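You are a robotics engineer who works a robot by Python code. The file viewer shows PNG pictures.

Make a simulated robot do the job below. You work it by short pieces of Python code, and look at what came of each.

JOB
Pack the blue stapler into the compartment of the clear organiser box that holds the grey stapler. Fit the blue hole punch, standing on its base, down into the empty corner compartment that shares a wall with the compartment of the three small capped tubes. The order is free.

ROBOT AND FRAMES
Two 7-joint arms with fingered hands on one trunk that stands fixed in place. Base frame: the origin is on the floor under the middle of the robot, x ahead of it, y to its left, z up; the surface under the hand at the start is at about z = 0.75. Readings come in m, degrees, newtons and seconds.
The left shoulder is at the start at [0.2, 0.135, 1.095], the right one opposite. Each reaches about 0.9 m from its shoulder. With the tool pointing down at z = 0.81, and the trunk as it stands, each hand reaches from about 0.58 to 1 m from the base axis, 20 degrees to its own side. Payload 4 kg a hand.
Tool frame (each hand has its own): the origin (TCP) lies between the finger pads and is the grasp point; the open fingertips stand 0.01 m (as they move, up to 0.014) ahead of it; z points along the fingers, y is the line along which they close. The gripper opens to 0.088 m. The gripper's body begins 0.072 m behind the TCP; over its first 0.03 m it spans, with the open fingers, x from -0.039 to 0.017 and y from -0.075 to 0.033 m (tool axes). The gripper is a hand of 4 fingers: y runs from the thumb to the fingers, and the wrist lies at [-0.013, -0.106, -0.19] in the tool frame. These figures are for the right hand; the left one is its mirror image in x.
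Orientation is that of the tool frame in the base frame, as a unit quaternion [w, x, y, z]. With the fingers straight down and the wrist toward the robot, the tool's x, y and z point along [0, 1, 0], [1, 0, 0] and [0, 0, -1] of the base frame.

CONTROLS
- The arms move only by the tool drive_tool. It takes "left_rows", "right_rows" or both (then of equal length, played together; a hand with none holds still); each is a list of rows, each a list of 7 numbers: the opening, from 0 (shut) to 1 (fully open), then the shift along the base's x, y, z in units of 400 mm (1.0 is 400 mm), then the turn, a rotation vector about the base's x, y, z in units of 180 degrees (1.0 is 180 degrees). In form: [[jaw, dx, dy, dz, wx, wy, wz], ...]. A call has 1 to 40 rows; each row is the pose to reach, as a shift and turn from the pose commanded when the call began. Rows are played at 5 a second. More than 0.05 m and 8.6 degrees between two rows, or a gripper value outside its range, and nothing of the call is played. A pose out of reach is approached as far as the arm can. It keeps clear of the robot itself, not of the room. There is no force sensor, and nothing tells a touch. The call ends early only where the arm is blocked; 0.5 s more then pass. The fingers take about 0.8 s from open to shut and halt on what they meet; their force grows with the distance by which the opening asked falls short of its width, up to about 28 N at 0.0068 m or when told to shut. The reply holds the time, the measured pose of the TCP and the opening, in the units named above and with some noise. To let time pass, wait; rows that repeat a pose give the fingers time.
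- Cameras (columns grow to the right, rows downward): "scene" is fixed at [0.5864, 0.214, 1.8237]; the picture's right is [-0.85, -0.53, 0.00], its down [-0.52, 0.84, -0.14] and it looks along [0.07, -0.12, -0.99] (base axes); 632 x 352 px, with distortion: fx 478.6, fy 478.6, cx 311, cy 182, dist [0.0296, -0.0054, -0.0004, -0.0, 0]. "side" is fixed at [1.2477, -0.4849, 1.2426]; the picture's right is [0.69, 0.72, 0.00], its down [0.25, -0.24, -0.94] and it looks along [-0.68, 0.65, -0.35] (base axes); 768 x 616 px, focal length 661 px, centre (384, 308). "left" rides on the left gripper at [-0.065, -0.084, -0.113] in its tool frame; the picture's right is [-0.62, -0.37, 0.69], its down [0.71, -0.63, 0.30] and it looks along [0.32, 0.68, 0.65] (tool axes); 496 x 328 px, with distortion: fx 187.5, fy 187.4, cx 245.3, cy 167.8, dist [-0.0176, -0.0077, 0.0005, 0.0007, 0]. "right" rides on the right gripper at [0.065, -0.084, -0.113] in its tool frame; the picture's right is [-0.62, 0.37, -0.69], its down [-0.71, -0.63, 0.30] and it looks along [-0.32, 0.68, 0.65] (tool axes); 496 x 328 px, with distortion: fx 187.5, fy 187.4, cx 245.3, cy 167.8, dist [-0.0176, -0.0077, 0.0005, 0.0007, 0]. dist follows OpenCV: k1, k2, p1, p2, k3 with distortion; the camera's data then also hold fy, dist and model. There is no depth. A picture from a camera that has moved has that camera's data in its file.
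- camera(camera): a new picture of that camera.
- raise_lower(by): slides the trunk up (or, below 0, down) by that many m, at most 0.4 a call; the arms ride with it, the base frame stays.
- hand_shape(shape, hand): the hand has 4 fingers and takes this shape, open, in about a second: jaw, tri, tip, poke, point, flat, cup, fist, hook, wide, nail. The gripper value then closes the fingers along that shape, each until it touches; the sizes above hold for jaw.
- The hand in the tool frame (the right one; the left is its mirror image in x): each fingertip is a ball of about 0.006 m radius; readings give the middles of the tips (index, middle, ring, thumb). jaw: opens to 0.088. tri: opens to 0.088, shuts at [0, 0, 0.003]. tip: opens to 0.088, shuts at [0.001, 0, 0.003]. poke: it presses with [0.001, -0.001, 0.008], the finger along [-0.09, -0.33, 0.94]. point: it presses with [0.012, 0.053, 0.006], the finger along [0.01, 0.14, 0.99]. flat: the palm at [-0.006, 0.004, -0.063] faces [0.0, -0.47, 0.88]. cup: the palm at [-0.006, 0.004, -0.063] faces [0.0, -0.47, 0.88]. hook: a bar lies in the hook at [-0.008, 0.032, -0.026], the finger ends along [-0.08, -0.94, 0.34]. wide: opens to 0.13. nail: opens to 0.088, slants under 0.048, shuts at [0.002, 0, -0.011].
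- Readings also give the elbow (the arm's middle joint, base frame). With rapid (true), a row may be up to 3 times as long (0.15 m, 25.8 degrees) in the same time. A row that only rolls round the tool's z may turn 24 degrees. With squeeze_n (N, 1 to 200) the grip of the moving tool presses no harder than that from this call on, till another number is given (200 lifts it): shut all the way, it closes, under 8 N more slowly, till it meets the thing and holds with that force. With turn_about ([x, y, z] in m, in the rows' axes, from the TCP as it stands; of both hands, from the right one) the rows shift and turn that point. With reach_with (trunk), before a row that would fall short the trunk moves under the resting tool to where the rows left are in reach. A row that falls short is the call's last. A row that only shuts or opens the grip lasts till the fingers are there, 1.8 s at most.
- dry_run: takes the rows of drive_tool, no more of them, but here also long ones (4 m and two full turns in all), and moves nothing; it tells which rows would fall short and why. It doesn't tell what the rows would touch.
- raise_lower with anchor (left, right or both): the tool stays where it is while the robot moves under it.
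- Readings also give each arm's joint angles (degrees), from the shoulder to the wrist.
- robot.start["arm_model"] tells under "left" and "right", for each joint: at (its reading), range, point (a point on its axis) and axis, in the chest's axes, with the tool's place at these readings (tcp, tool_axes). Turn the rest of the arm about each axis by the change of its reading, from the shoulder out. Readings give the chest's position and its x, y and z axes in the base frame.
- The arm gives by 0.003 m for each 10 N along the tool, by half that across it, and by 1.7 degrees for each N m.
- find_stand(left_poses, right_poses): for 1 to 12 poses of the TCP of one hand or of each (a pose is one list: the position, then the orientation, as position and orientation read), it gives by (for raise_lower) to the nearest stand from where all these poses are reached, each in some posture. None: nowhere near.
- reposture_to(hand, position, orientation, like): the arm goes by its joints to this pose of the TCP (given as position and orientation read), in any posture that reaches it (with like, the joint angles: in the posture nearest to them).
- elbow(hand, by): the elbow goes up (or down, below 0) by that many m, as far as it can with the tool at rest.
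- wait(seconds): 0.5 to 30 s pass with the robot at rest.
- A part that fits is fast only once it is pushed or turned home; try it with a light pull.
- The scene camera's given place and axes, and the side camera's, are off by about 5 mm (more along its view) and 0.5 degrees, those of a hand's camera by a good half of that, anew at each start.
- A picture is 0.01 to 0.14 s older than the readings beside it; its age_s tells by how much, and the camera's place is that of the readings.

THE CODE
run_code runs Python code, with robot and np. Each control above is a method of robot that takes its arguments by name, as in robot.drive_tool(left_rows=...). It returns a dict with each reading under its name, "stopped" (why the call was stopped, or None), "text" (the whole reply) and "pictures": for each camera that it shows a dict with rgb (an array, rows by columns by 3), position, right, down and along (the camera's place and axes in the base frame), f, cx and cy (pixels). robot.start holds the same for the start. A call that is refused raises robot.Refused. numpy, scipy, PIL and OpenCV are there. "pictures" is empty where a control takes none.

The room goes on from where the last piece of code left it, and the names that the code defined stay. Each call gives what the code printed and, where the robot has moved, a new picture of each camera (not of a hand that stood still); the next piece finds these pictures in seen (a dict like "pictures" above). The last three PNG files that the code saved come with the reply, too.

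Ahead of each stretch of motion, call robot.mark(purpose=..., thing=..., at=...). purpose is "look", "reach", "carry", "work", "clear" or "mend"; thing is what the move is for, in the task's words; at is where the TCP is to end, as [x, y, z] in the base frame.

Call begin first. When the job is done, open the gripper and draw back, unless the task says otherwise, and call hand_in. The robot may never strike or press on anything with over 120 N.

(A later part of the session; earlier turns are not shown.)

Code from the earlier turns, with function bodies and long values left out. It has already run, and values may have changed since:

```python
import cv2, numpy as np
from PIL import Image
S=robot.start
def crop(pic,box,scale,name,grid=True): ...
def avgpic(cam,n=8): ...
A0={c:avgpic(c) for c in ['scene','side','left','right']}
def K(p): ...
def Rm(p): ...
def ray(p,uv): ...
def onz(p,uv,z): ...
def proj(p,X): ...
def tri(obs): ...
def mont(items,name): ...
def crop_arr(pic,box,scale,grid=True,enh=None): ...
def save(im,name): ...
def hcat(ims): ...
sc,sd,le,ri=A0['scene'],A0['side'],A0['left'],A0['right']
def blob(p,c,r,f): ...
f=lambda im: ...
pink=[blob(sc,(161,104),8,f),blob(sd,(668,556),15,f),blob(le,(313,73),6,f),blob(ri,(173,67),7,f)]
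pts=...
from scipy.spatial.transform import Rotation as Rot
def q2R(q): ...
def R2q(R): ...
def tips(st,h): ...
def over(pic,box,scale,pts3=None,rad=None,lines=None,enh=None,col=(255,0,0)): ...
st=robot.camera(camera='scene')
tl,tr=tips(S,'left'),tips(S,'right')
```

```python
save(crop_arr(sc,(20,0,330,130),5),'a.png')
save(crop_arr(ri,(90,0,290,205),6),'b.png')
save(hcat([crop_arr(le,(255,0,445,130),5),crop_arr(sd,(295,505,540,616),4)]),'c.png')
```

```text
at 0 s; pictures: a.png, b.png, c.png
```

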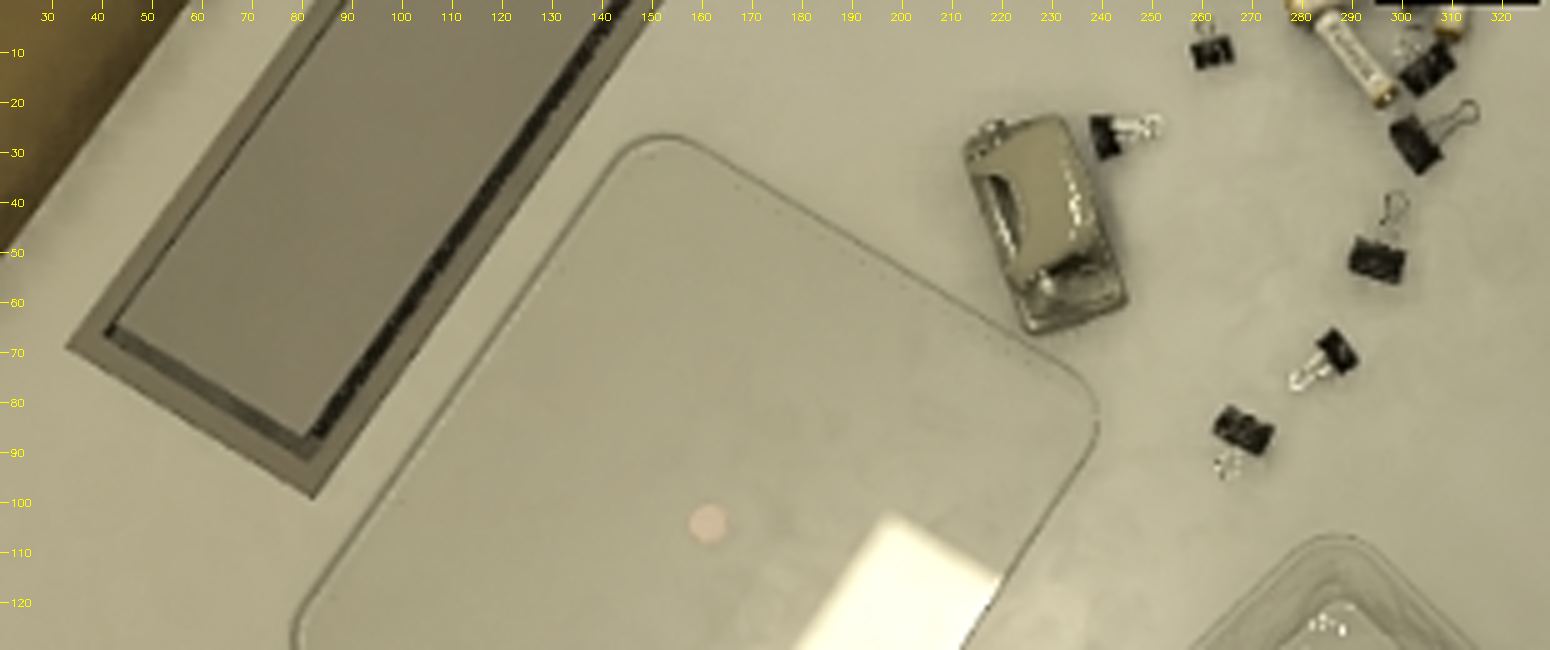

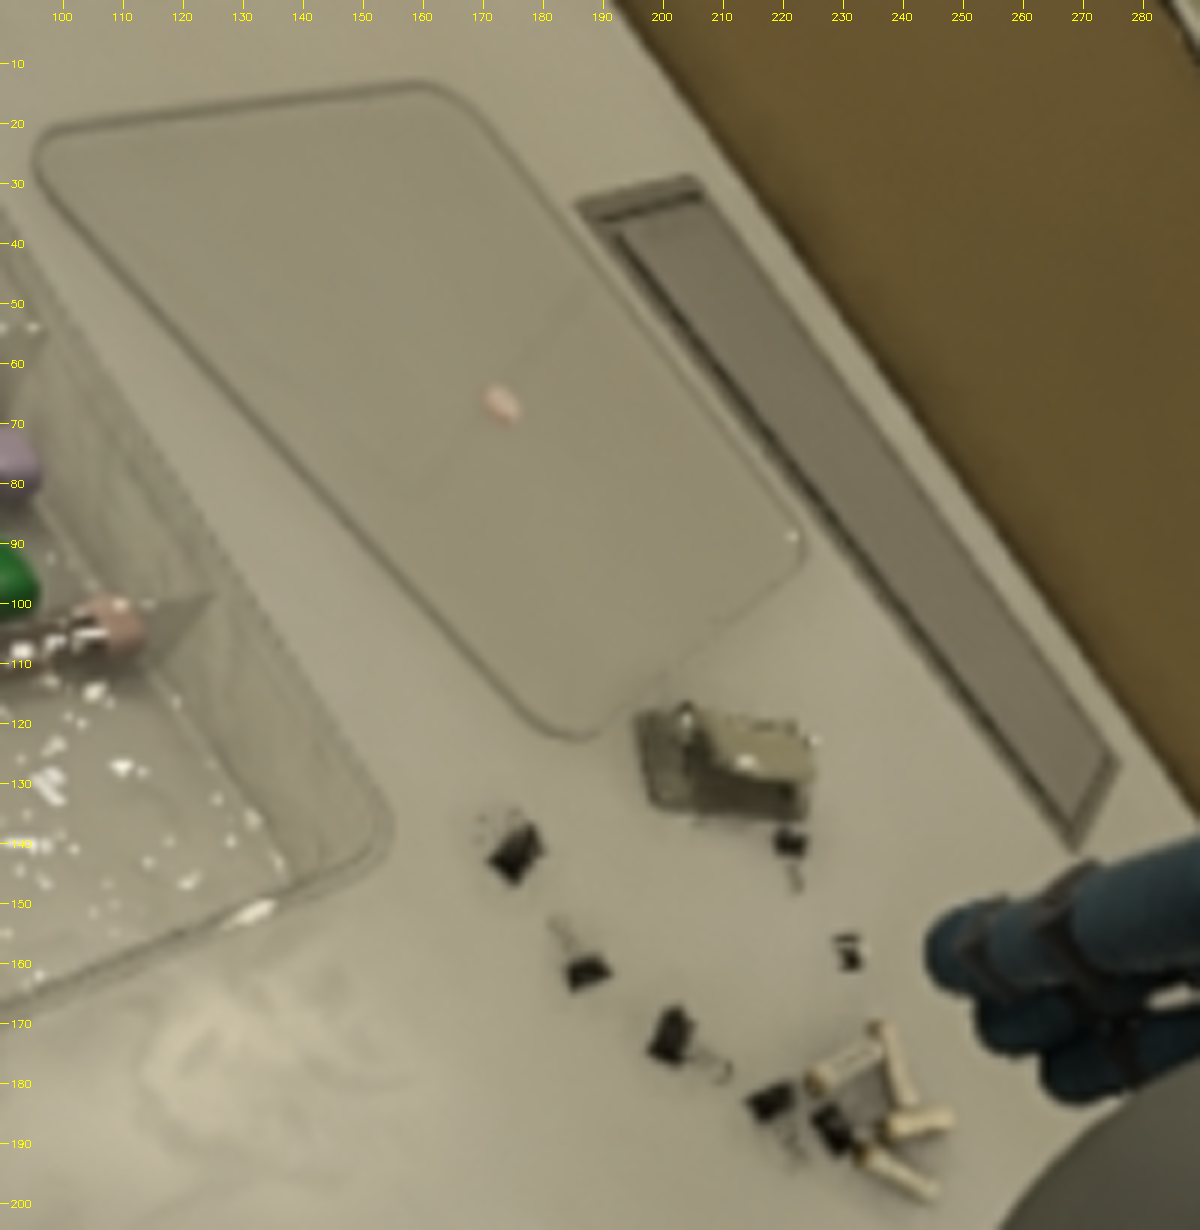

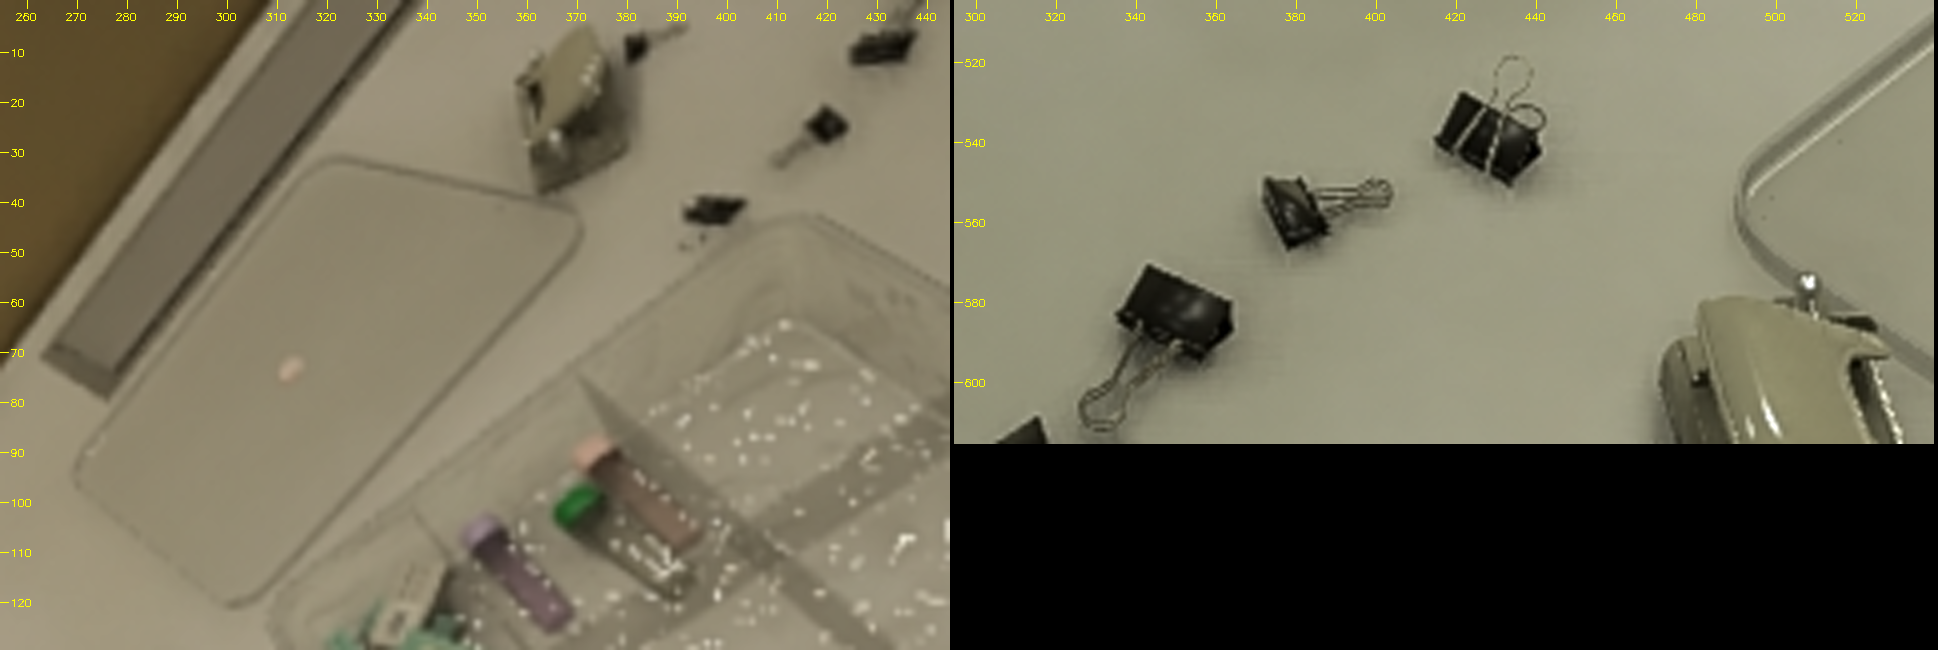

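```python
from scipy.optimize import least_squares
pts.update({
'clip1':dict(scene=(268.3,85.5),right=(175.3,141.7),left=(397.5,41.5),side=(428.3,539)),
'clip2':dict(scene=(287,69.7),right=(187.3,161.3),left=(420,24.5),side=(379.5,557.5)),
'clip3':dict(scene=(295,51.5),right=(201.5,172.2),left=(431,9),side=(350,583)),
'clip4':dict(scene=(302.8,28.5),right=(217.8,183)),
'clip5':dict(scene=(240.5,26.5),right=(221.2,140),left=(381.7,9)),
'clip6':dict(scene=(262,9.8),right=(230.8,158)),
'trayN':dict(scene=(82.5,99.2),right=(185,33),left=(276,80)),
'trayF':dict(scene=(32.5,69),right=(205,28.5),left=(262.5,70.5)),
'stH1':dict(scene=(131.3,214.8),side=(683,420.5),left=(276.5,134.7)),
'stH2':dict(scene=(139.5,211),side=(670,422),left=(281.5,133.2)),
'stF1':dict(scene=(144.7,251.5),side=(650.5,383.3),left=(275.8,155.3)),
'stF2':dict(scene=(153,247.5),side=(638,384.5),left=(281,155)),
})
# table edge samples
def edge_pts(p,a,b,n=12,r=5):
    g=p['rgb'].astype(np.float32).mean(2)
    a=np.array(a,float);b=np.array(b,float);d=(b-a)/np.linalg.norm(b-a);nn=np.array([-d[1],d[0]])
    out=[]
    for t in np.linspace(0,1,n):
        c=a+(b-a)*t; s=np.linspace(-r,r,41)
        xy=(c+s[:,None]*nn).astype(np.float32)
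        v=cv2.remap(g,xy[None,:,0].copy(),xy[None,:,1].copy(),cv2.INTER_LINEAR)[0]
        dv=np.abs(np.diff(v))**2; out.append(c+nn*((dv*(s[1:]+s[:-1])/2).sum()/dv.sum()))
    return np.array(out)
E={'scene':np.vstack([edge_pts(sc,(385,131),(361,168),4),edge_pts(sc,(316,244),(268,320),5)]),
   'side':np.vstack([edge_pts(sd,(10,554),(170,484),5),edge_pts(sd,(510,335),(610,292),4)]),
   'right':np.vstack([edge_pts(ri,(25,211),(115,273),4),edge_pts(ri,(160,303),(185,320),2)]),
   'left':edge_pts(le,(240,308),(440,156),6)}
for c in E: print(c,np.array([onz(A0[c],u,0.75)[:2] for u in E[c]]).round(4).tolist())
```

```text
scene [[0.5855, -0.1034], [0.5855, -0.0688], [0.5851, -0.0345], [0.585, -0.0004], [0.5838, 0.1992], [0.5835, 0.2486], [0.5829, 0.2974], [0.5829, 0.3456], [0.5826, 0.3932]]
side [[0.5704, -0.3827], [0.5712, -0.3427], [0.5713, -0.2995], [0.5709, -0.2527], [0.5706, -0.202], [0.5689, 0.4953], [0.569, 0.6069], [0.5686, 0.7326], [0.5678, 0.875]]
right [[0.5743, 0.0243], [0.5743, -0.0261], [0.5746, -0.0805], [0.5746, -0.1408], [0.575, -0.2446], [0.5749, -0.3126]]
left [[0.5799, 0.8197], [0.5856, 0.6316], [0.5804, 0.4773], [0.5807, 0.35], [0.5804, 0.2413], [0.5808, 0.1453]]
at 0 s; pictures: none, as the robot has not moved
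```

```python
E['left']=np.delete(E['left'],1,0)
cams=['scene','side','left','right']
def corr(p,x):
    # x: position shift (camera axes) and rotation vector (camera axes)
    R=Rm(p); q=dict(p)
    q['position']=np.array(p['position'])+R.T@x[:3]
    R2=(R.T@Rot.from_rotvec(x[3:]).as_matrix()).T
    q['right'],q['down'],q['along']=R2
    return q
names=list(pts)
X0=np.array([tri([(A0[c],np.array(u,float)) for c,u in pts[k].items()])[0] for k in names])
anch=[('scene',tr[0],(356.3,49.2),2.0),('scene',tr[3],(410.3,77.2),1.3),('scene',tl[0],(254.7,331.8),2.5),
('side',tr[3],(219.7,229.5),2),('side',tr[2],(252.3,251),2),('side',tr[1],(265,252),2),('side',tr[0],(277,246.5),3),('side',tl[3],(435.3,110.8),2),('side',tl[0],(482,114.8),2.5)]
sig={'scene':np.r_[.004,.004,.008,np.radians([.45]*3)],'side':np.r_[.004,.004,.008,np.radians([.45]*3)],'left':np.r_[.0025,.0025,.003,np.radians([.3]*3)],'right':np.r_[.0025,.0025,.003,np.radians([.3]*3)]}
def res(v):
    C={c:corr(A0[c],v[6*i:6*i+6]) for i,c in enumerate(cams)}
    ex,ek,zt=v[24:27]; X=v[27:].reshape(-1,3)
    r=[v[6*i:6*i+6]/sig[c] for i,c in enumerate(cams)]
    for k,x in zip(names,X):
        for c,u in pts[k].items():
            s=0.9 if c=='side' else 0.55
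            if k=='pink': s*=0.4
            r.append((proj(C[c],x)[0]-u)/s)
    for c,x,u,s in anch: r.append((proj(C[c],x)[0]-u)/s)
    for c in E:
        for u in E[c]:
            w=onz(C[c],u,zt); r.append([(w[0]-ex-ek*w[1])/0.001])
    for k in ['trayN','trayF']: r.append([(X[names.index(k)][2]-zt-0.001)/0.0015])
    for k in ['clip1','clip3','clip4']: r.append([(X[names.index(k)][2]-zt-0.005)/0.002])
    r.append([(zt-0.75)/0.006])
    return np.concatenate(r)
v0=np.r_[np.zeros(24),0.578,0,0.75,X0.ravel()]
o=least_squares(res,v0,loss='soft_l1',x_scale=0.01)
v=o.x; print(o.cost,len(o.fun))
cov=np.linalg.inv(o.jac.T@o.jac); sdv=np.sqrt(np.diag(cov))
CX={c:v[6*i:6*i+6].copy() for i,c in enumerate(cams)}
for i,c in enumerate(cams): print(c,CX[c][:3]*1000,np.degrees(CX[c][3:]),sdv[6*i:6*i+3]*1000,np.degrees(sdv[6*i+3:6*i+6]))
print('edge',v[24:27],sdv[24:27])
C0={c:corr(A0[c],CX[c]) for c in cams}
PX={}
for j,k in enumerate(names):
    x=v[27+3*j:30+3*j];PX[k]=x; print(k,x,(sdv[27+3*j:30+3*j]*1000).round(1),{c:(proj(C0[c],x)[0]-u).round(1).tolist() for c,u in pts[k].items()})
for c,x,u,s in anch: print(c,(proj(C0[c],x)[0]-u).round(1))
```

```text
21.82882802629056 223
scene [ 1.4815 -0.9099 -5.5325] [-0.3297  0.1919  0.3504] [3.1769 3.3403 3.6167] [0.2277 0.1973 0.1749]
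side [0.6797 0.6352 5.7615] [-0.2154 -0.0797  0.0178] [2.5862 1.97   4.249 ] [0.1244 0.1708 0.138 ]
left [-0.0246  1.8553  2.3319] [-0.2909  0.106   0.2613] [1.9444 2.5755 2.1549] [0.2255 0.1779 0.1801]
right [2.0635 1.3411 0.1193] [-0.0877  0.4741 -0.1032] [2.2762 1.7707 1.5633] [0.1716 0.2965 0.1891]
edge [0.5766 0.0007 0.7511] [0.0018 0.0031 0.002 ]
pink [1.0478 0.1161 0.7532] [2.8 2.2 2.1] {'scene': [-0.0, -0.0], 'side': [-0.0, 0.0], 'left': [0.1, 0.0], 'right': [0.0, -0.0]}
green [0.7787 0.1217 0.7681] [2.1 1.8 2.1] {'scene': [-0.3, -0.0], 'side': [-0.1, 0.1], 'left': [0.7, 0.2], 'right': [0.1, -0.3]}
peach [0.7962 0.0932 0.7658] [2.1 1.8 2.2] {'scene': [0.1, -0.3], 'side': [0.2, -0.2], 'left': [-0.4, -0.1], 'right': [-0.3, 0.4]}
purple [0.8124 0.1546 0.7663] [2.2 1.9 2.2] {'scene': [-0.2, -0.3], 'side': [-0.3, 0.4], 'left': [0.1, -0.2], 'right': [-0.4, -0.2]}
D1far [0.8102 0.0767 0.8046] [2.3 1.8 3.3] {'scene': [-0.0, -0.4], 'right': [0.1, -0.4], 'left': [0.7, 0.6]}
Lright [0.6635 0.0135 0.8082] [2.  2.1 4.1] {'scene': [0.3, -0.0], 'left': [-0.2, 0.0]}
Lleft [0.736  0.2902 0.8044] [2.4 2.7 2.5] {'scene': [0.3, -0.8], 'side': [0.3, -0.2], 'left': [-0.2, 1.0]}
D1near [0.573  0.1385 0.7995] [2.6 2.1 2.4] {'scene': [-0.6, 0.1], 'side': [-2.0, -0.0]}
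D2near [0.5989 0.2313 0.8031] [2.1 2.  2.3] {'side': [0.3, -0.0], 'left': [0.1, -0.0]}
D2far [0.8349 0.1718 0.8034] [2.9 2.2 3.1] {'right': [-0.2, 0.2], 'left': [-0.4, -0.3]}
pinA [ 0.6523 -0.1328  0.7822] [1.8 1.7 2.1] {'scene': [0.1, -0.2], 'side': [0.2, 0.0], 'right': [-0.1, 0.0]}
pinB [ 0.5968 -0.19    0.7824] [1.8 1.8 2.2] {'scene': [0.2, -0.2], 'side': [0.1, 0.0], 'right': [-0.1, -0.1]}
clip1 [ 0.8603 -0.0502  0.7558] [2.2 1.8 2.1] {'scene': [-0.0, 0.4], 'right': [0.3, 0.2], 'left': [-0.2, -0.2], 'side': [-0.0, -0.0]}
clip2 [ 0.844  -0.1065  0.755 ] [2.2 1.8 2.2] {'scene': [0.1, 0.0], 'right': [0.1, 0.5], 'left': [-0.2, 0.0], 'side': [0.2, -0.1]}
clip3 [ 0.8511 -0.153   0.7564] [2.2 1.9 2.2] {'scene': [-0.0, 0.2], 'right': [-0.0, 0.2], 'left': [-0.1, -0.2], 'side': [0.2, 0.1]}
clip4 [ 0.8656 -0.2102  0.7563] [2.7 2.5 2.7] {'scene': [-0.2, 0.2], 'right': [0.2, 0.3]}
clip5 [ 0.9926 -0.1376  0.7559] [3.4 2.7 4. ] {'scene': [-0.0, 0.2], 'right': [0.1, 0.4], 'left': [-0.3, -0.1]}
clip6 [ 0.9714 -0.1987  0.7573] [3.7 2.9 5.5] {'scene': [-0.1, 0.2], 'right': [0.3, 0.2]}
trayN [1.2077 0.2012 0.7524] [4.1 2.8 2.4] {'scene': [-0.2, -0.0], 'right': [-0.4, 0.2], 'left': [0.1, -0.2]}
trayF [1.3457 0.2017 0.7522] [4.9 3.1 2.4] {'scene': [0.1, -0.2], 'right': [0.1, -0.1], 'left': [-0.0, 0.7]}
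stH1 [0.9542 0.3596 0.7753] [2.7 2.7 2.4] {'scene': [0.0, -0.1], 'side': [0.3, -0.3], 'left': [0.5, 0.2]}
stH2 [0.9434 0.3437 0.7745] [2.7 2.7 2.3] {'scene': [0.2, 0.1], 'side': [0.3, -0.1], 'left': [0.0, -0.1]}
stF1 [0.8815 0.4084 0.7869] [2.6 2.8 2.3] {'scene': [-0.2, -0.0], 'side': [-0.5, 0.1], 'left': [-0.1, 0.0]}
stF2 [0.8704 0.3927 0.7859] [2.6 2.9 2.5] {'scene': [0.1, 0.4], 'side': [-0.2, 0.4], 'left': [-0.4, -1.1]}
scene [1.1 0.5]
scene [-0.6 -0.4]
scene [0.  1.1]
side [0.4 0.2]
side [-0.  -0.2]
side [-1.  -0.6]
side [-2.7  0.6]
side [1.  0.3]
side [0.4 1.2]
at 0 s; pictures: none, as the robot has not moved
```

```python
ZT=0.751
def ortho(p,c,ang,z,W,H,res=0.0004,enh=None):
    # image x along direction 'ang'
    a=np.radians(ang); eu=np.array([np.cos(a),np.sin(a),0]); ev=np.array([np.sin(a),-np.cos(a),0])
    us=np.arange(-W/2,W/2,res); vs=np.arange(-H/2,H/2,res)
    U,V=np.meshgrid(us,vs)
    X=np.array([c[0],c[1],z])+U[...,None]*eu+V[...,None]*ev
    cc=(X.reshape(-1,3)-p['position'])@Rm(p).T
    x=cc[:,0]/cc[:,2];y=cc[:,1]/cc[:,2]
    d=p.get('dist',None); d=np.zeros(5) if d is None else np.array(d)
    r2=x*x+y*y; k=1+d[0]*r2+d[1]*r2*r2+d[4]*r2**3
    xd=x*k+2*d[2]*x*y+d[3]*(r2+2*x*x); yd=y*k+d[2]*(r2+2*y*y)+2*d[3]*x*y
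    mx=(xd*p['f']+p['cx']).reshape(U.shape).astype(np.float32); my=(yd*p.get('fy',p['f'])+p['cy']).reshape(U.shape).astype(np.float32)
    bad=((cc[:,2]<=0)|(r2>4)).reshape(U.shape); mx[bad]=-10
    im=p['rgb']
    if enh is not None: im=np.clip((im.astype(float)-enh[0])/(enh[1]-enh[0])*255,0,255).astype(np.uint8)
    im=cv2.remap(im,mx,my,cv2.INTER_CUBIC).copy()
    for t in range(-30,31):
        u=t*0.01
        if abs(u)<W/2:
            X_=int(round((u+W/2)/res)); cv2.line(im,(X_,0),(X_,8),(255,255,0),1)
            if t%2==0: cv2.putText(im,str(t*10),(X_-10,20),cv2.FONT_HERSHEY_SIMPLEX,0.35,(255,255,0),1)
        if abs(u)<H/2:
            Y_=int(round((u+H/2)/res)); cv2.line(im,(0,Y_),(8,Y_),(255,255,0),1)
            if t%2==0: cv2.putText(im,str(t*10),(10,Y_+4),cv2.FONT_HERSHEY_SIMPLEX,0.35,(255,255,0),1)
    for a_ in range(-30,31,2):
        for b_ in range(-30,31,2):
            if abs(a_*.01)<W/2 and abs(b_*.01)<H/2:
                cv2.circle(im,(int(round((a_*.01+W/2)/res)),int(round((b_*.01+H/2)/res))),1,(255,0,0),-1)
    return im
BC=np.array([0.700,0.152]); BA=75.3
save(ortho(C0['scene'],BC,BA,0.753,0.36,0.30,0.0003,enh=(90,220)),'a.png')
save(ortho(C0['scene'],BC,BA,0.805,0.36,0.30,0.0003,enh=(90,220)),'b.png')
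save(ortho(C0['side'],BC,BA,0.805,0.36,0.30,0.0003,enh=(30,180)),'c.png')
```

```text
at 0 s; pictures: a.png, b.png, c.png
```

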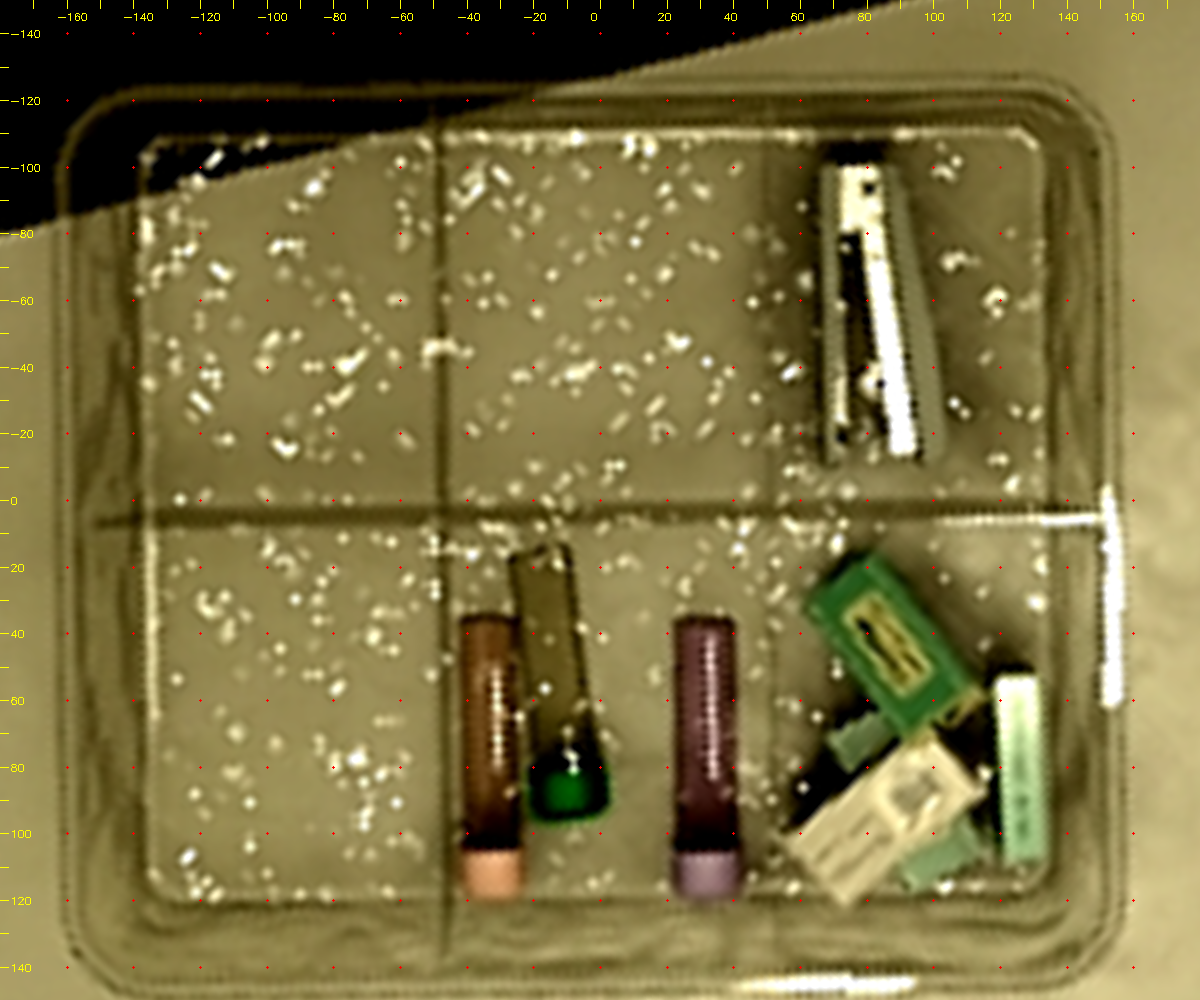

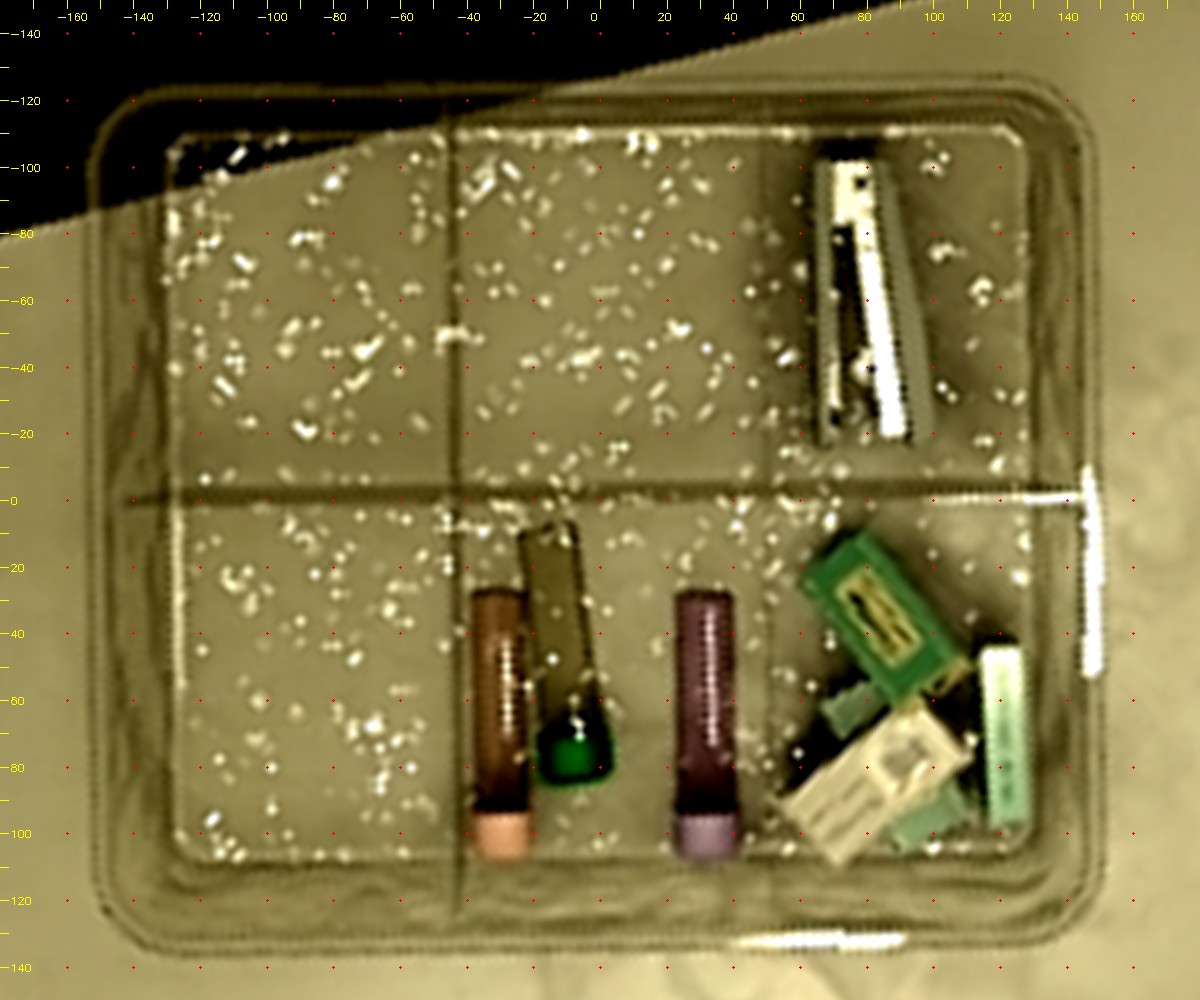

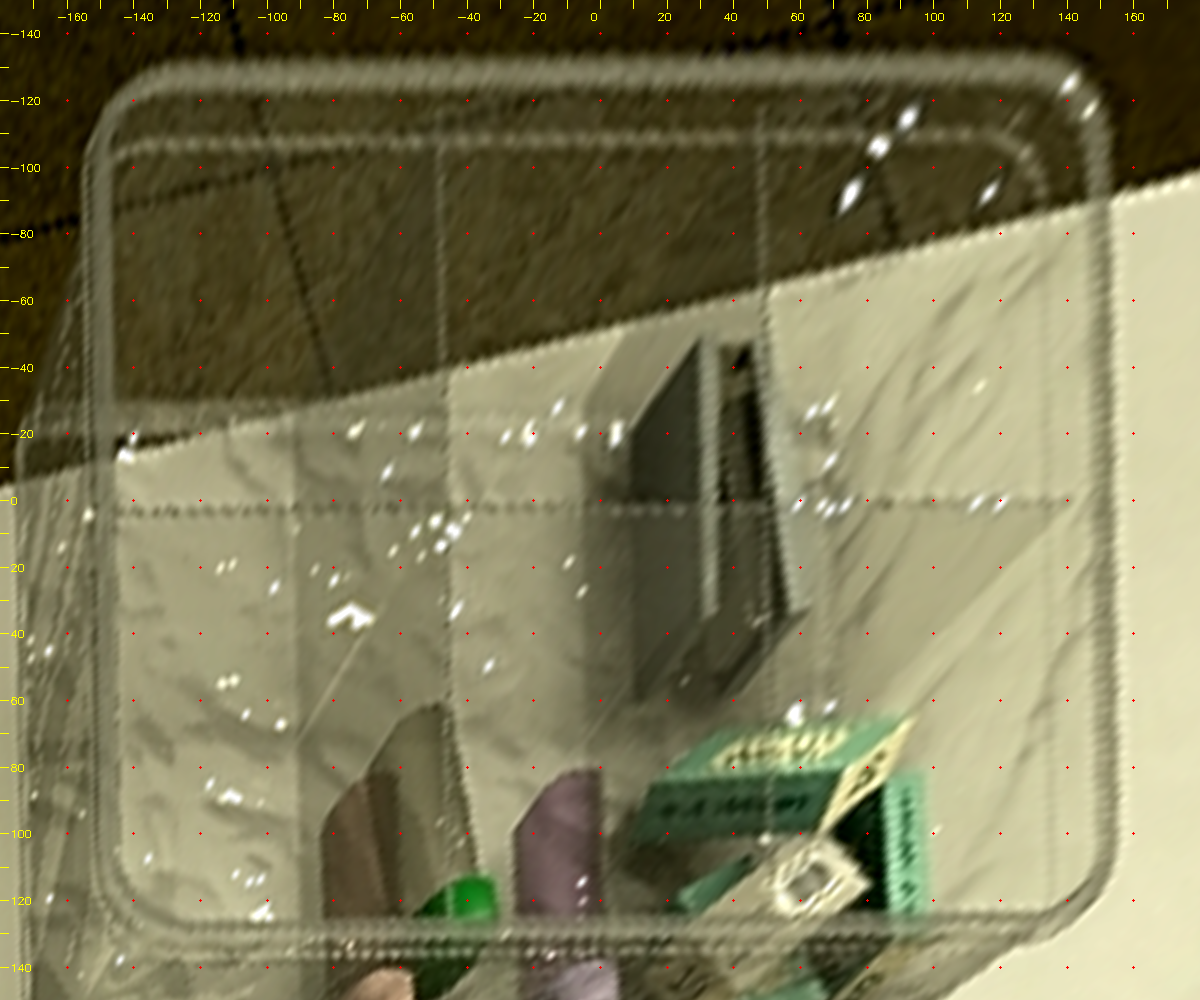

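```python
PC=np.array([0.617,-0.153]); PA=45.9
g=lambda p:dict(p,rgb=(255*(p['rgb']/255.)**0.6).astype(np.uint8))
def grid2(rows): 
    R=[hcat(r) for r in rows]; W=max(r.shape[1] for r in R)
    return np.vstack([np.pad(r,((0,4),(0,W-r.shape[1]),(0,0))) for r in R])
save(grid2([[ortho(g(C0[c]),PC,PA,z,0.14,0.10,0.0003) for c in ['scene','right','side']] for z in [0.758,0.782,0.797]]),'a.png')
SC=np.array([0.912,0.376]); SA=146.2
save(grid2([[ortho(g(C0[c]),SC,SA,z,0.13,0.07,0.0003) for c in ['scene','left','side']] for z in [0.754,0.775,0.786]]),'b.png')
save(hcat([crop_arr(g(sd),(170,430,280,510),9),crop_arr(g(ri),(112,218,165,292),10)]),'c.png')
```

```text
at 0 s; pictures: a.png, b.png, c.png
```

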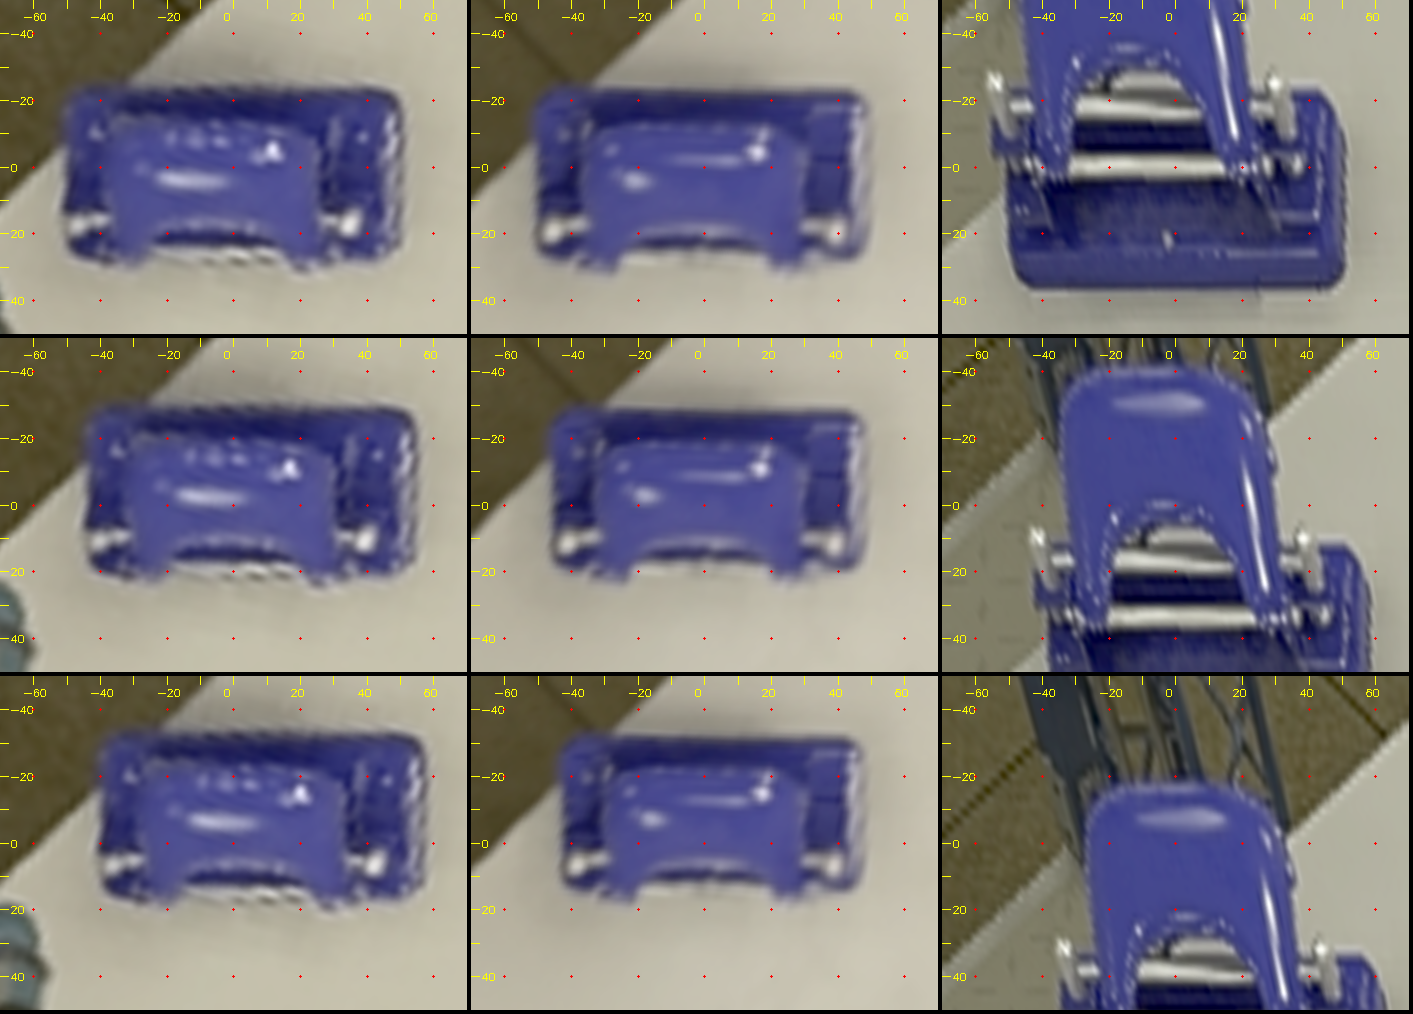

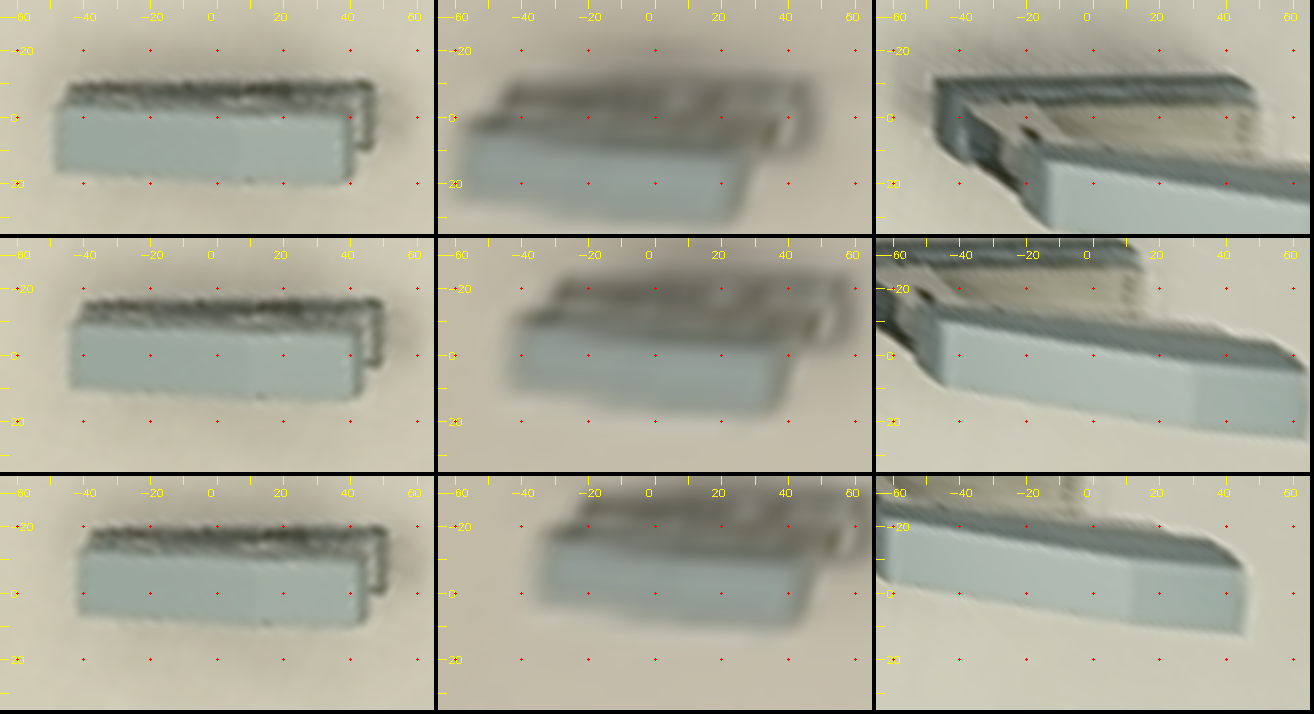

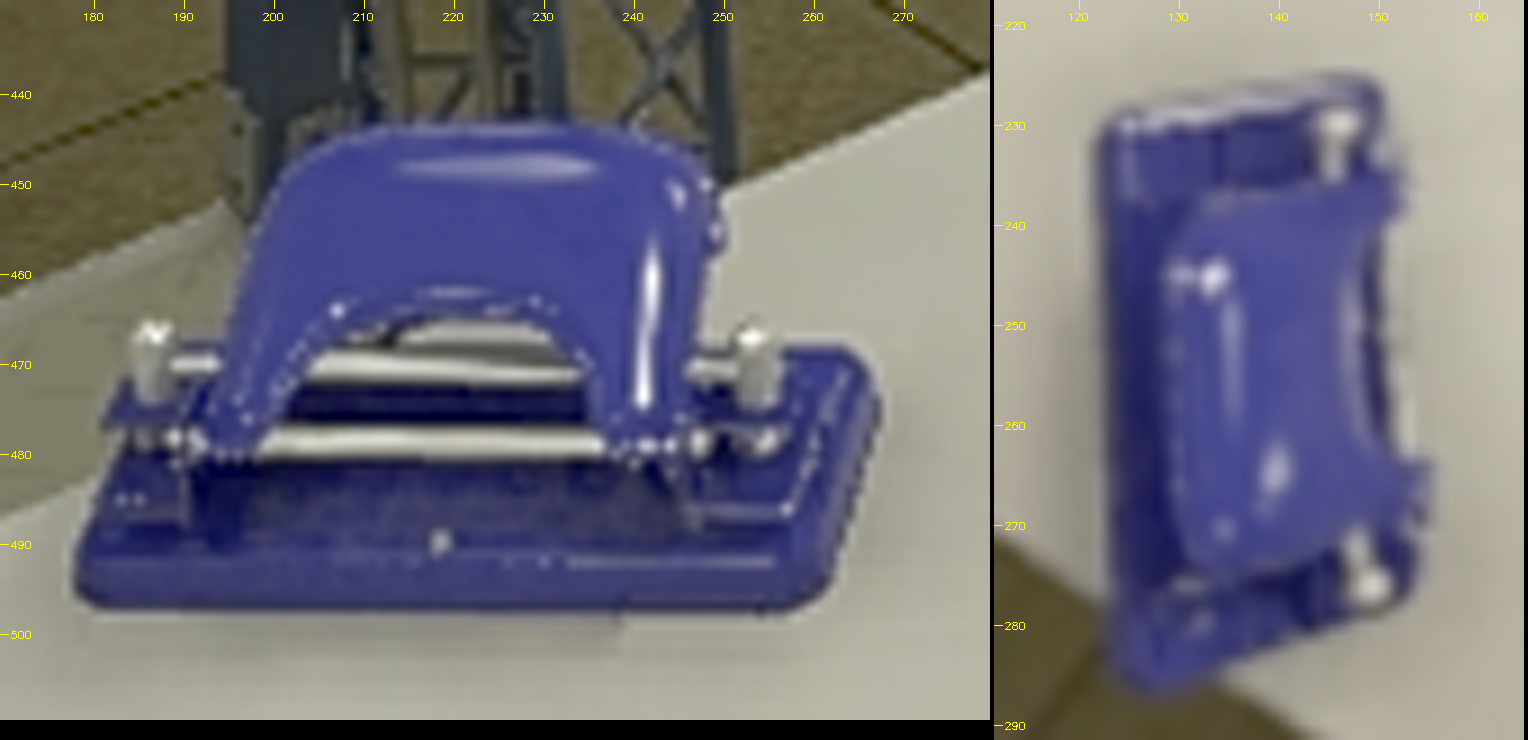

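```python
def Rdown(head,pitch=0,roll=0):
    # tool y at heading 'head', z down; pitch about tool x, roll about tool y (degrees)
    R0=np.array([[0,1,0],[1,0,0],[0,0,-1.]]).T
    return Rot.from_euler('z',head,degrees=True).as_matrix()@R0@Rot.from_euler('x',pitch,degrees=True).as_matrix()@Rot.from_euler('y',roll,degrees=True).as_matrix()
def frame(c,ang):
    a=np.radians(ang); eu=np.array([np.cos(a),np.sin(a),0]); ev=np.array([np.sin(a),-np.cos(a),0])
    return lambda u,v,z: np.array([c[0],c[1],0])+eu*u/1000+ev*v/1000+np.array([0,0,z])
CMD={h:[np.array(S[h+'_position'],float),q2R(S[h+'_orientation']),1.0] for h in ['left','right']}
def row(h,p,R,j):
    p0,R0,_=CMD[h]
    return [float(j)]+[float(x) for x in (np.array(p)-p0)/0.4]+[float(x) for x in Rot.from_matrix(R@R0.T).as_rotvec()/np.pi]
BA=75.8; BC=np.array([0.7015,0.1516])
fb=frame(BC,BA); fp=frame(PC,PA); fs=frame(SC,SA)
posesR=[(fp(-.5,-8,0.86),Rdown(PA)),(fp(-.5,-8,0.792),Rdown(PA)),(fp(-.5,-8,0.88),Rdown(PA)),(fb(-83,58,0.88),Rdown(BA-90)),(fb(-83,58,0.794),Rdown(BA-90))]
print(robot.dry_run(right_rows=[row('right',p,R,1) for p,R in posesR])['text'])
posesL=[(fs(3,0,0.85),Rdown(SA-90)),(fs(3,0,0.781),Rdown(SA-90)),(fs(3,0,0.87),Rdown(SA-90)),(fb(108,-60,0.87),Rdown(85)),(fb(108,-60,0.783),Rdown(85))]
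print(robot.dry_run(left_rows=[row('left',p,R,1) for p,R in posesL])['text'])
print(robot.find_stand(left_poses=[list(map(float,p))+R2q(R) for p,R in posesL],right_poses=[list(map(float,p))+R2q(R) for p,R in posesR]))
```

```text
every row is in reach
right fingertips at the last pose, as now bent (base frame): [[0.786, 0.05, 0.793], [0.784, 0.036, 0.792], [0.78, 0.022, 0.795], [0.689, 0.069, 0.794]]
every row is in reach
left fingertips at the last pose, as now bent (base frame): [[0.678, 0.32, 0.782], [0.664, 0.322, 0.781], [0.65, 0.323, 0.784], [0.664, 0.221, 0.783]]
{'stopped': None, 'text': 'by: None', 'by': None, 'pictures': {}}
at 0 s; pictures: scene, side
```

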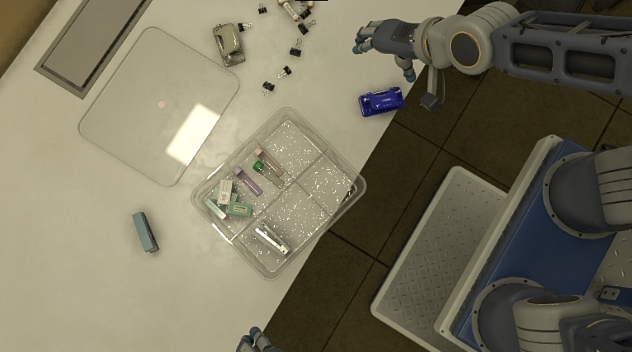

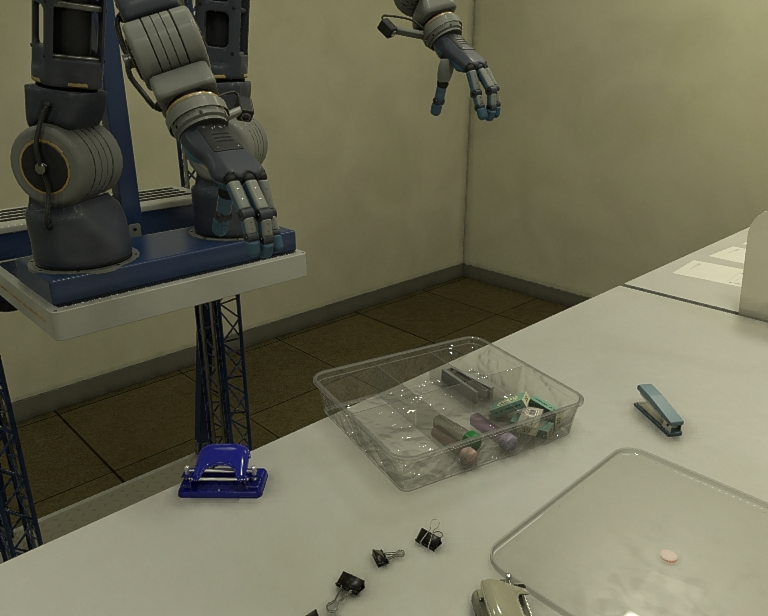

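```python
for h,PP in [('right',posesR),('left',posesL)]:
    for p,R in PP:
        print(h,p,robot.find_stand(**{h+'_poses':[list(map(float,p))+R2q(R)]})['text'])
AM=S['arm_model']; CH=np.array(S['chest position'])
def fk(h,q,dz=0):
    m=AM[h]; R=np.eye(3); t=np.zeros(3); P=[]
    for i in range(7):
        a=np.array(m['axis'][i]); a=a/np.linalg.norm(a); pt=np.array(m['point'][i])
        P.append(R@pt+t+CH+[0,0,dz])
        Ri=Rot.from_rotvec(a*np.radians(q[i]-m['at'][i])).as_matrix()
        t=t+R@(pt-Ri@pt); R=R@Ri
    return R@np.array(m['tcp'])+t+CH+[0,0,dz], R@np.array(m['tool_axes']).T, np.array(P)
def ik(h,p,R,q0,dz=0):
    rg=np.array(AM[h]['range'])
    def f(q):
        a,b,_=fk(h,q,dz); return np.r_[(a-p)*1000,np.degrees(Rot.from_matrix(b@R.T).as_rotvec())*3,(q-q0)*0.01]
    o=least_squares(f,np.clip(q0,rg[:,0]+.1,rg[:,1]-.1),bounds=(rg[:,0],rg[:,1])); return o.x,np.linalg.norm(o.fun[:6])
for h,PP in [('right',posesR),('left',posesL)]:
    q=np.array(AM[h]['at'])
    for p,R in PP:
        q,e=ik(h,p,R,q); print(h,q.round(0),round(e,2),fk(h,q)[2][[3,5]].round(3).tolist())
```

```text
right [ 0.6109 -0.1478  0.86  ] by: 0.0
right [ 0.6109 -0.1478  0.792 ] by: 0.0
right [ 0.6109 -0.1478  0.88  ] by: 0.0
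right [0.7374 0.0569 0.88  ] by: 0.0
right [0.7374 0.0569 0.794 ] by: 0.0
left [0.9095 0.3777 0.85  ] by: None
left [0.9095 0.3777 0.781 ] by: None
left [0.9095 0.3777 0.87  ] by: None
left [0.6698 0.271  0.87  ] by: 0.0
left [0.6698 0.271  0.783 ] by: 0.0
right [ 54.  51.  46. 129. -10.  -3. -61.] 0.01 [[0.394, -0.359, 1.303], [0.546, -0.233, 1.05]]
right [ 50.  61.  40. 126. -13. -10. -64.] 0.0 [[0.429, -0.371, 1.247], [0.546, -0.233, 0.982]]
right [ 56.  48.  49. 129.  -9.  -0. -60.] 0.0 [[0.382, -0.355, 1.318], [0.546, -0.233, 1.07]]
right [ 11.  60.  52. 104.  73. -58. -66.] 0.01 [[0.522, -0.166, 1.258], [0.632, 0.071, 1.07]]
right [  8.  70.  47. 101.  62. -58. -59.] 0.0 [[0.547, -0.156, 1.196], [0.632, 0.071, 0.984]]
left [  24.   78.   30.   41.  108.  -50. -105.] 0.02 [[0.536, 0.262, 1.139], [0.84, 0.297, 1.04]]
left [  22.   87.   29.   34.  107.  -47. -104.] 0.0 [[0.542, 0.253, 1.083], [0.84, 0.297, 0.971]]
left [  24.   76.   31.   42.  109.  -51. -106.] 0.0 [[0.534, 0.263, 1.152], [0.84, 0.297, 1.06]]
left [ 21.  46.  22. 110. 102. -54. -36.] 0.01 [[0.469, 0.224, 1.32], [0.648, 0.167, 1.06]]
left [ 19.  58.  19. 107.  93. -51. -26.] 0.0 [[0.51, 0.227, 1.257], [0.648, 0.167, 0.973]]
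at 0 s; pictures: scene, side
```

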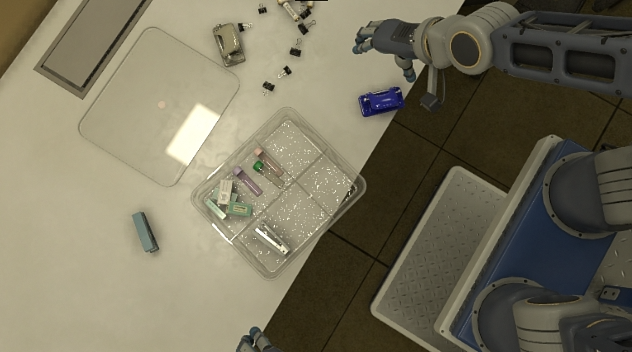

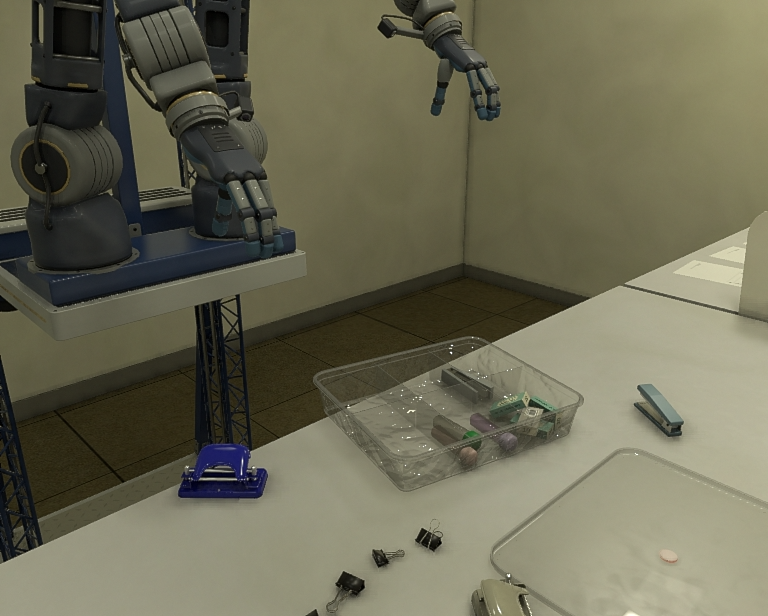

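```python
from scipy.spatial.transform import Slerp
def ease(t): return 0.5-0.5*np.cos(np.pi*t)
def line(h,p,R,j,n,e=ease):
    p0,R0,j0=CMD[h]; sl=Slerp([0,1],Rot.from_matrix([R0,R]))
    return [(p0+(np.array(p)-p0)*s,sl(s).as_matrix(),j0+(j-j0)*s) for s in [min(1,e((i+1)/n)) for i in range(n)]]
def check(h,T):
    p0,R0,_=CMD[h]; dp=[];da=[]
    for p,R,j in T:
        dp.append(np.linalg.norm(p-p0)); da.append(np.degrees(Rot.from_matrix(R@R0.T).magnitude())); p0,R0=p,R
    return round(max(dp),4),round(max(da),2)
LAST={}
def show(r):
    for h in ['left','right']:
        if h+'_position' in r:
            p=np.array(r[h+'_position']);R=q2R(r[h+'_orientation'])
            print(h,p,'err mm',((p-CMD[h][0])*1000).round(1),'deg',np.degrees(Rot.from_matrix(R@CMD[h][1].T).as_rotvec()).round(2),'w',r[h+'_width'],r[h+'_joint angles'])
            print('   tips',r[h+'_fingertips'])
    print('stopped',r['stopped'],'clock',r.get('clock'),'chest',r.get('chest position'))
def go(left=None,right=None,**kw):
    a={}
    for h,T in [('left',left),('right',right)]:
        if T is not None: a[h+'_rows']=[row(h,*t) for t in T]; print(h,'max step',check(h,T))
    r=robot.drive_tool(**a,**kw)
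    for h,T in [('left',left),('right',right)]:
        if T is not None: CMD[h]=[np.array(T[-1][0]),T[-1][1],T[-1][2]]
    LAST.clear(); LAST.update(r); show(r)
    if r['stopped']: print(r['text'])
    return r
pre=fp(-.5,-8,0.835)
T=line('right',pre,Rdown(PA),0.9,10)
print(robot.dry_run(right_rows=[row('right',*t) for t in T])['text'])
robot.mark(purpose='reach',thing='blue hole punch',at=[float(x) for x in fp(-.5,-8,0.792)])
r=robot.hand_shape(shape='tri',hand='right'); show(r)
r=go(right=T)
```

```text
every row is in reach
right fingertips at the last pose, as now bent (base frame): [[0.641, -0.109, 0.834], [0.652, -0.118, 0.833], [0.662, -0.128, 0.836], [0.576, -0.184, 0.835]]
left [0.5394 0.3557 1.1569] err mm [ 0.4 -0.8 -0.5] deg [0. 0. 0.] w 0.0875 [39.3, -1.5, -5.9, 117.8, 38.7, 42.8, -69.3]
   tips [[-0.0046, 0.0487, 0.0022], [0.0082, 0.0503, 0.0028], [0.023, 0.0496, 0.0004], [-0.0007, -0.05, 0.0006]]
right [ 0.6408 -0.1129  1.0584] err mm [0.6 0.2 0.2] deg [0.   0.16 0.  ] w 0.0859 [-37.4, 9.0, -38.7, 127.7, 31.7, 9.6, -28.7]
   tips [[0.0074, 0.0488, 0.0026], [-0.0072, 0.0496, 0.0029], [-0.0208, -0.007, -0.0437], [-0.0001, -0.0504, 0.0003]]
stopped None clock 0.9 chest [0.2009, -0.0001, 1.0943]
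right max step (np.float64(0.0352), np.float64(7.09))
left [0.5392 0.3554 1.1571] err mm [ 0.2 -1.1 -0.3] deg [0. 0. 0.] w 0.0875 [39.3, -1.6, -5.9, 117.8, 38.6, 42.9, -69.3]
   tips [[-0.0046, 0.0487, 0.0022], [0.0082, 0.0503, 0.0028], [0.023, 0.0496, 0.0004], [-0.0007, -0.05, 0.0006]]
right [ 0.6111 -0.1484  0.8373] err mm [ 0.2 -0.6  2.3] deg [-0.17  0.19 -0.21] w 0.0793 [3.5, 43.3, -14.2, 128.2, 106.0, 42.1, -160.3]
   tips [[0.0076, 0.0431, 0.0039], [-0.0073, 0.0459, 0.0026], [-0.0213, -0.0055, -0.0466], [-0.0003, -0.0453, 0.0023]]
stopped None clock 4.1 chest [0.2011, -0.0002, 1.094]
at 4 s; pictures: scene, right, side
```

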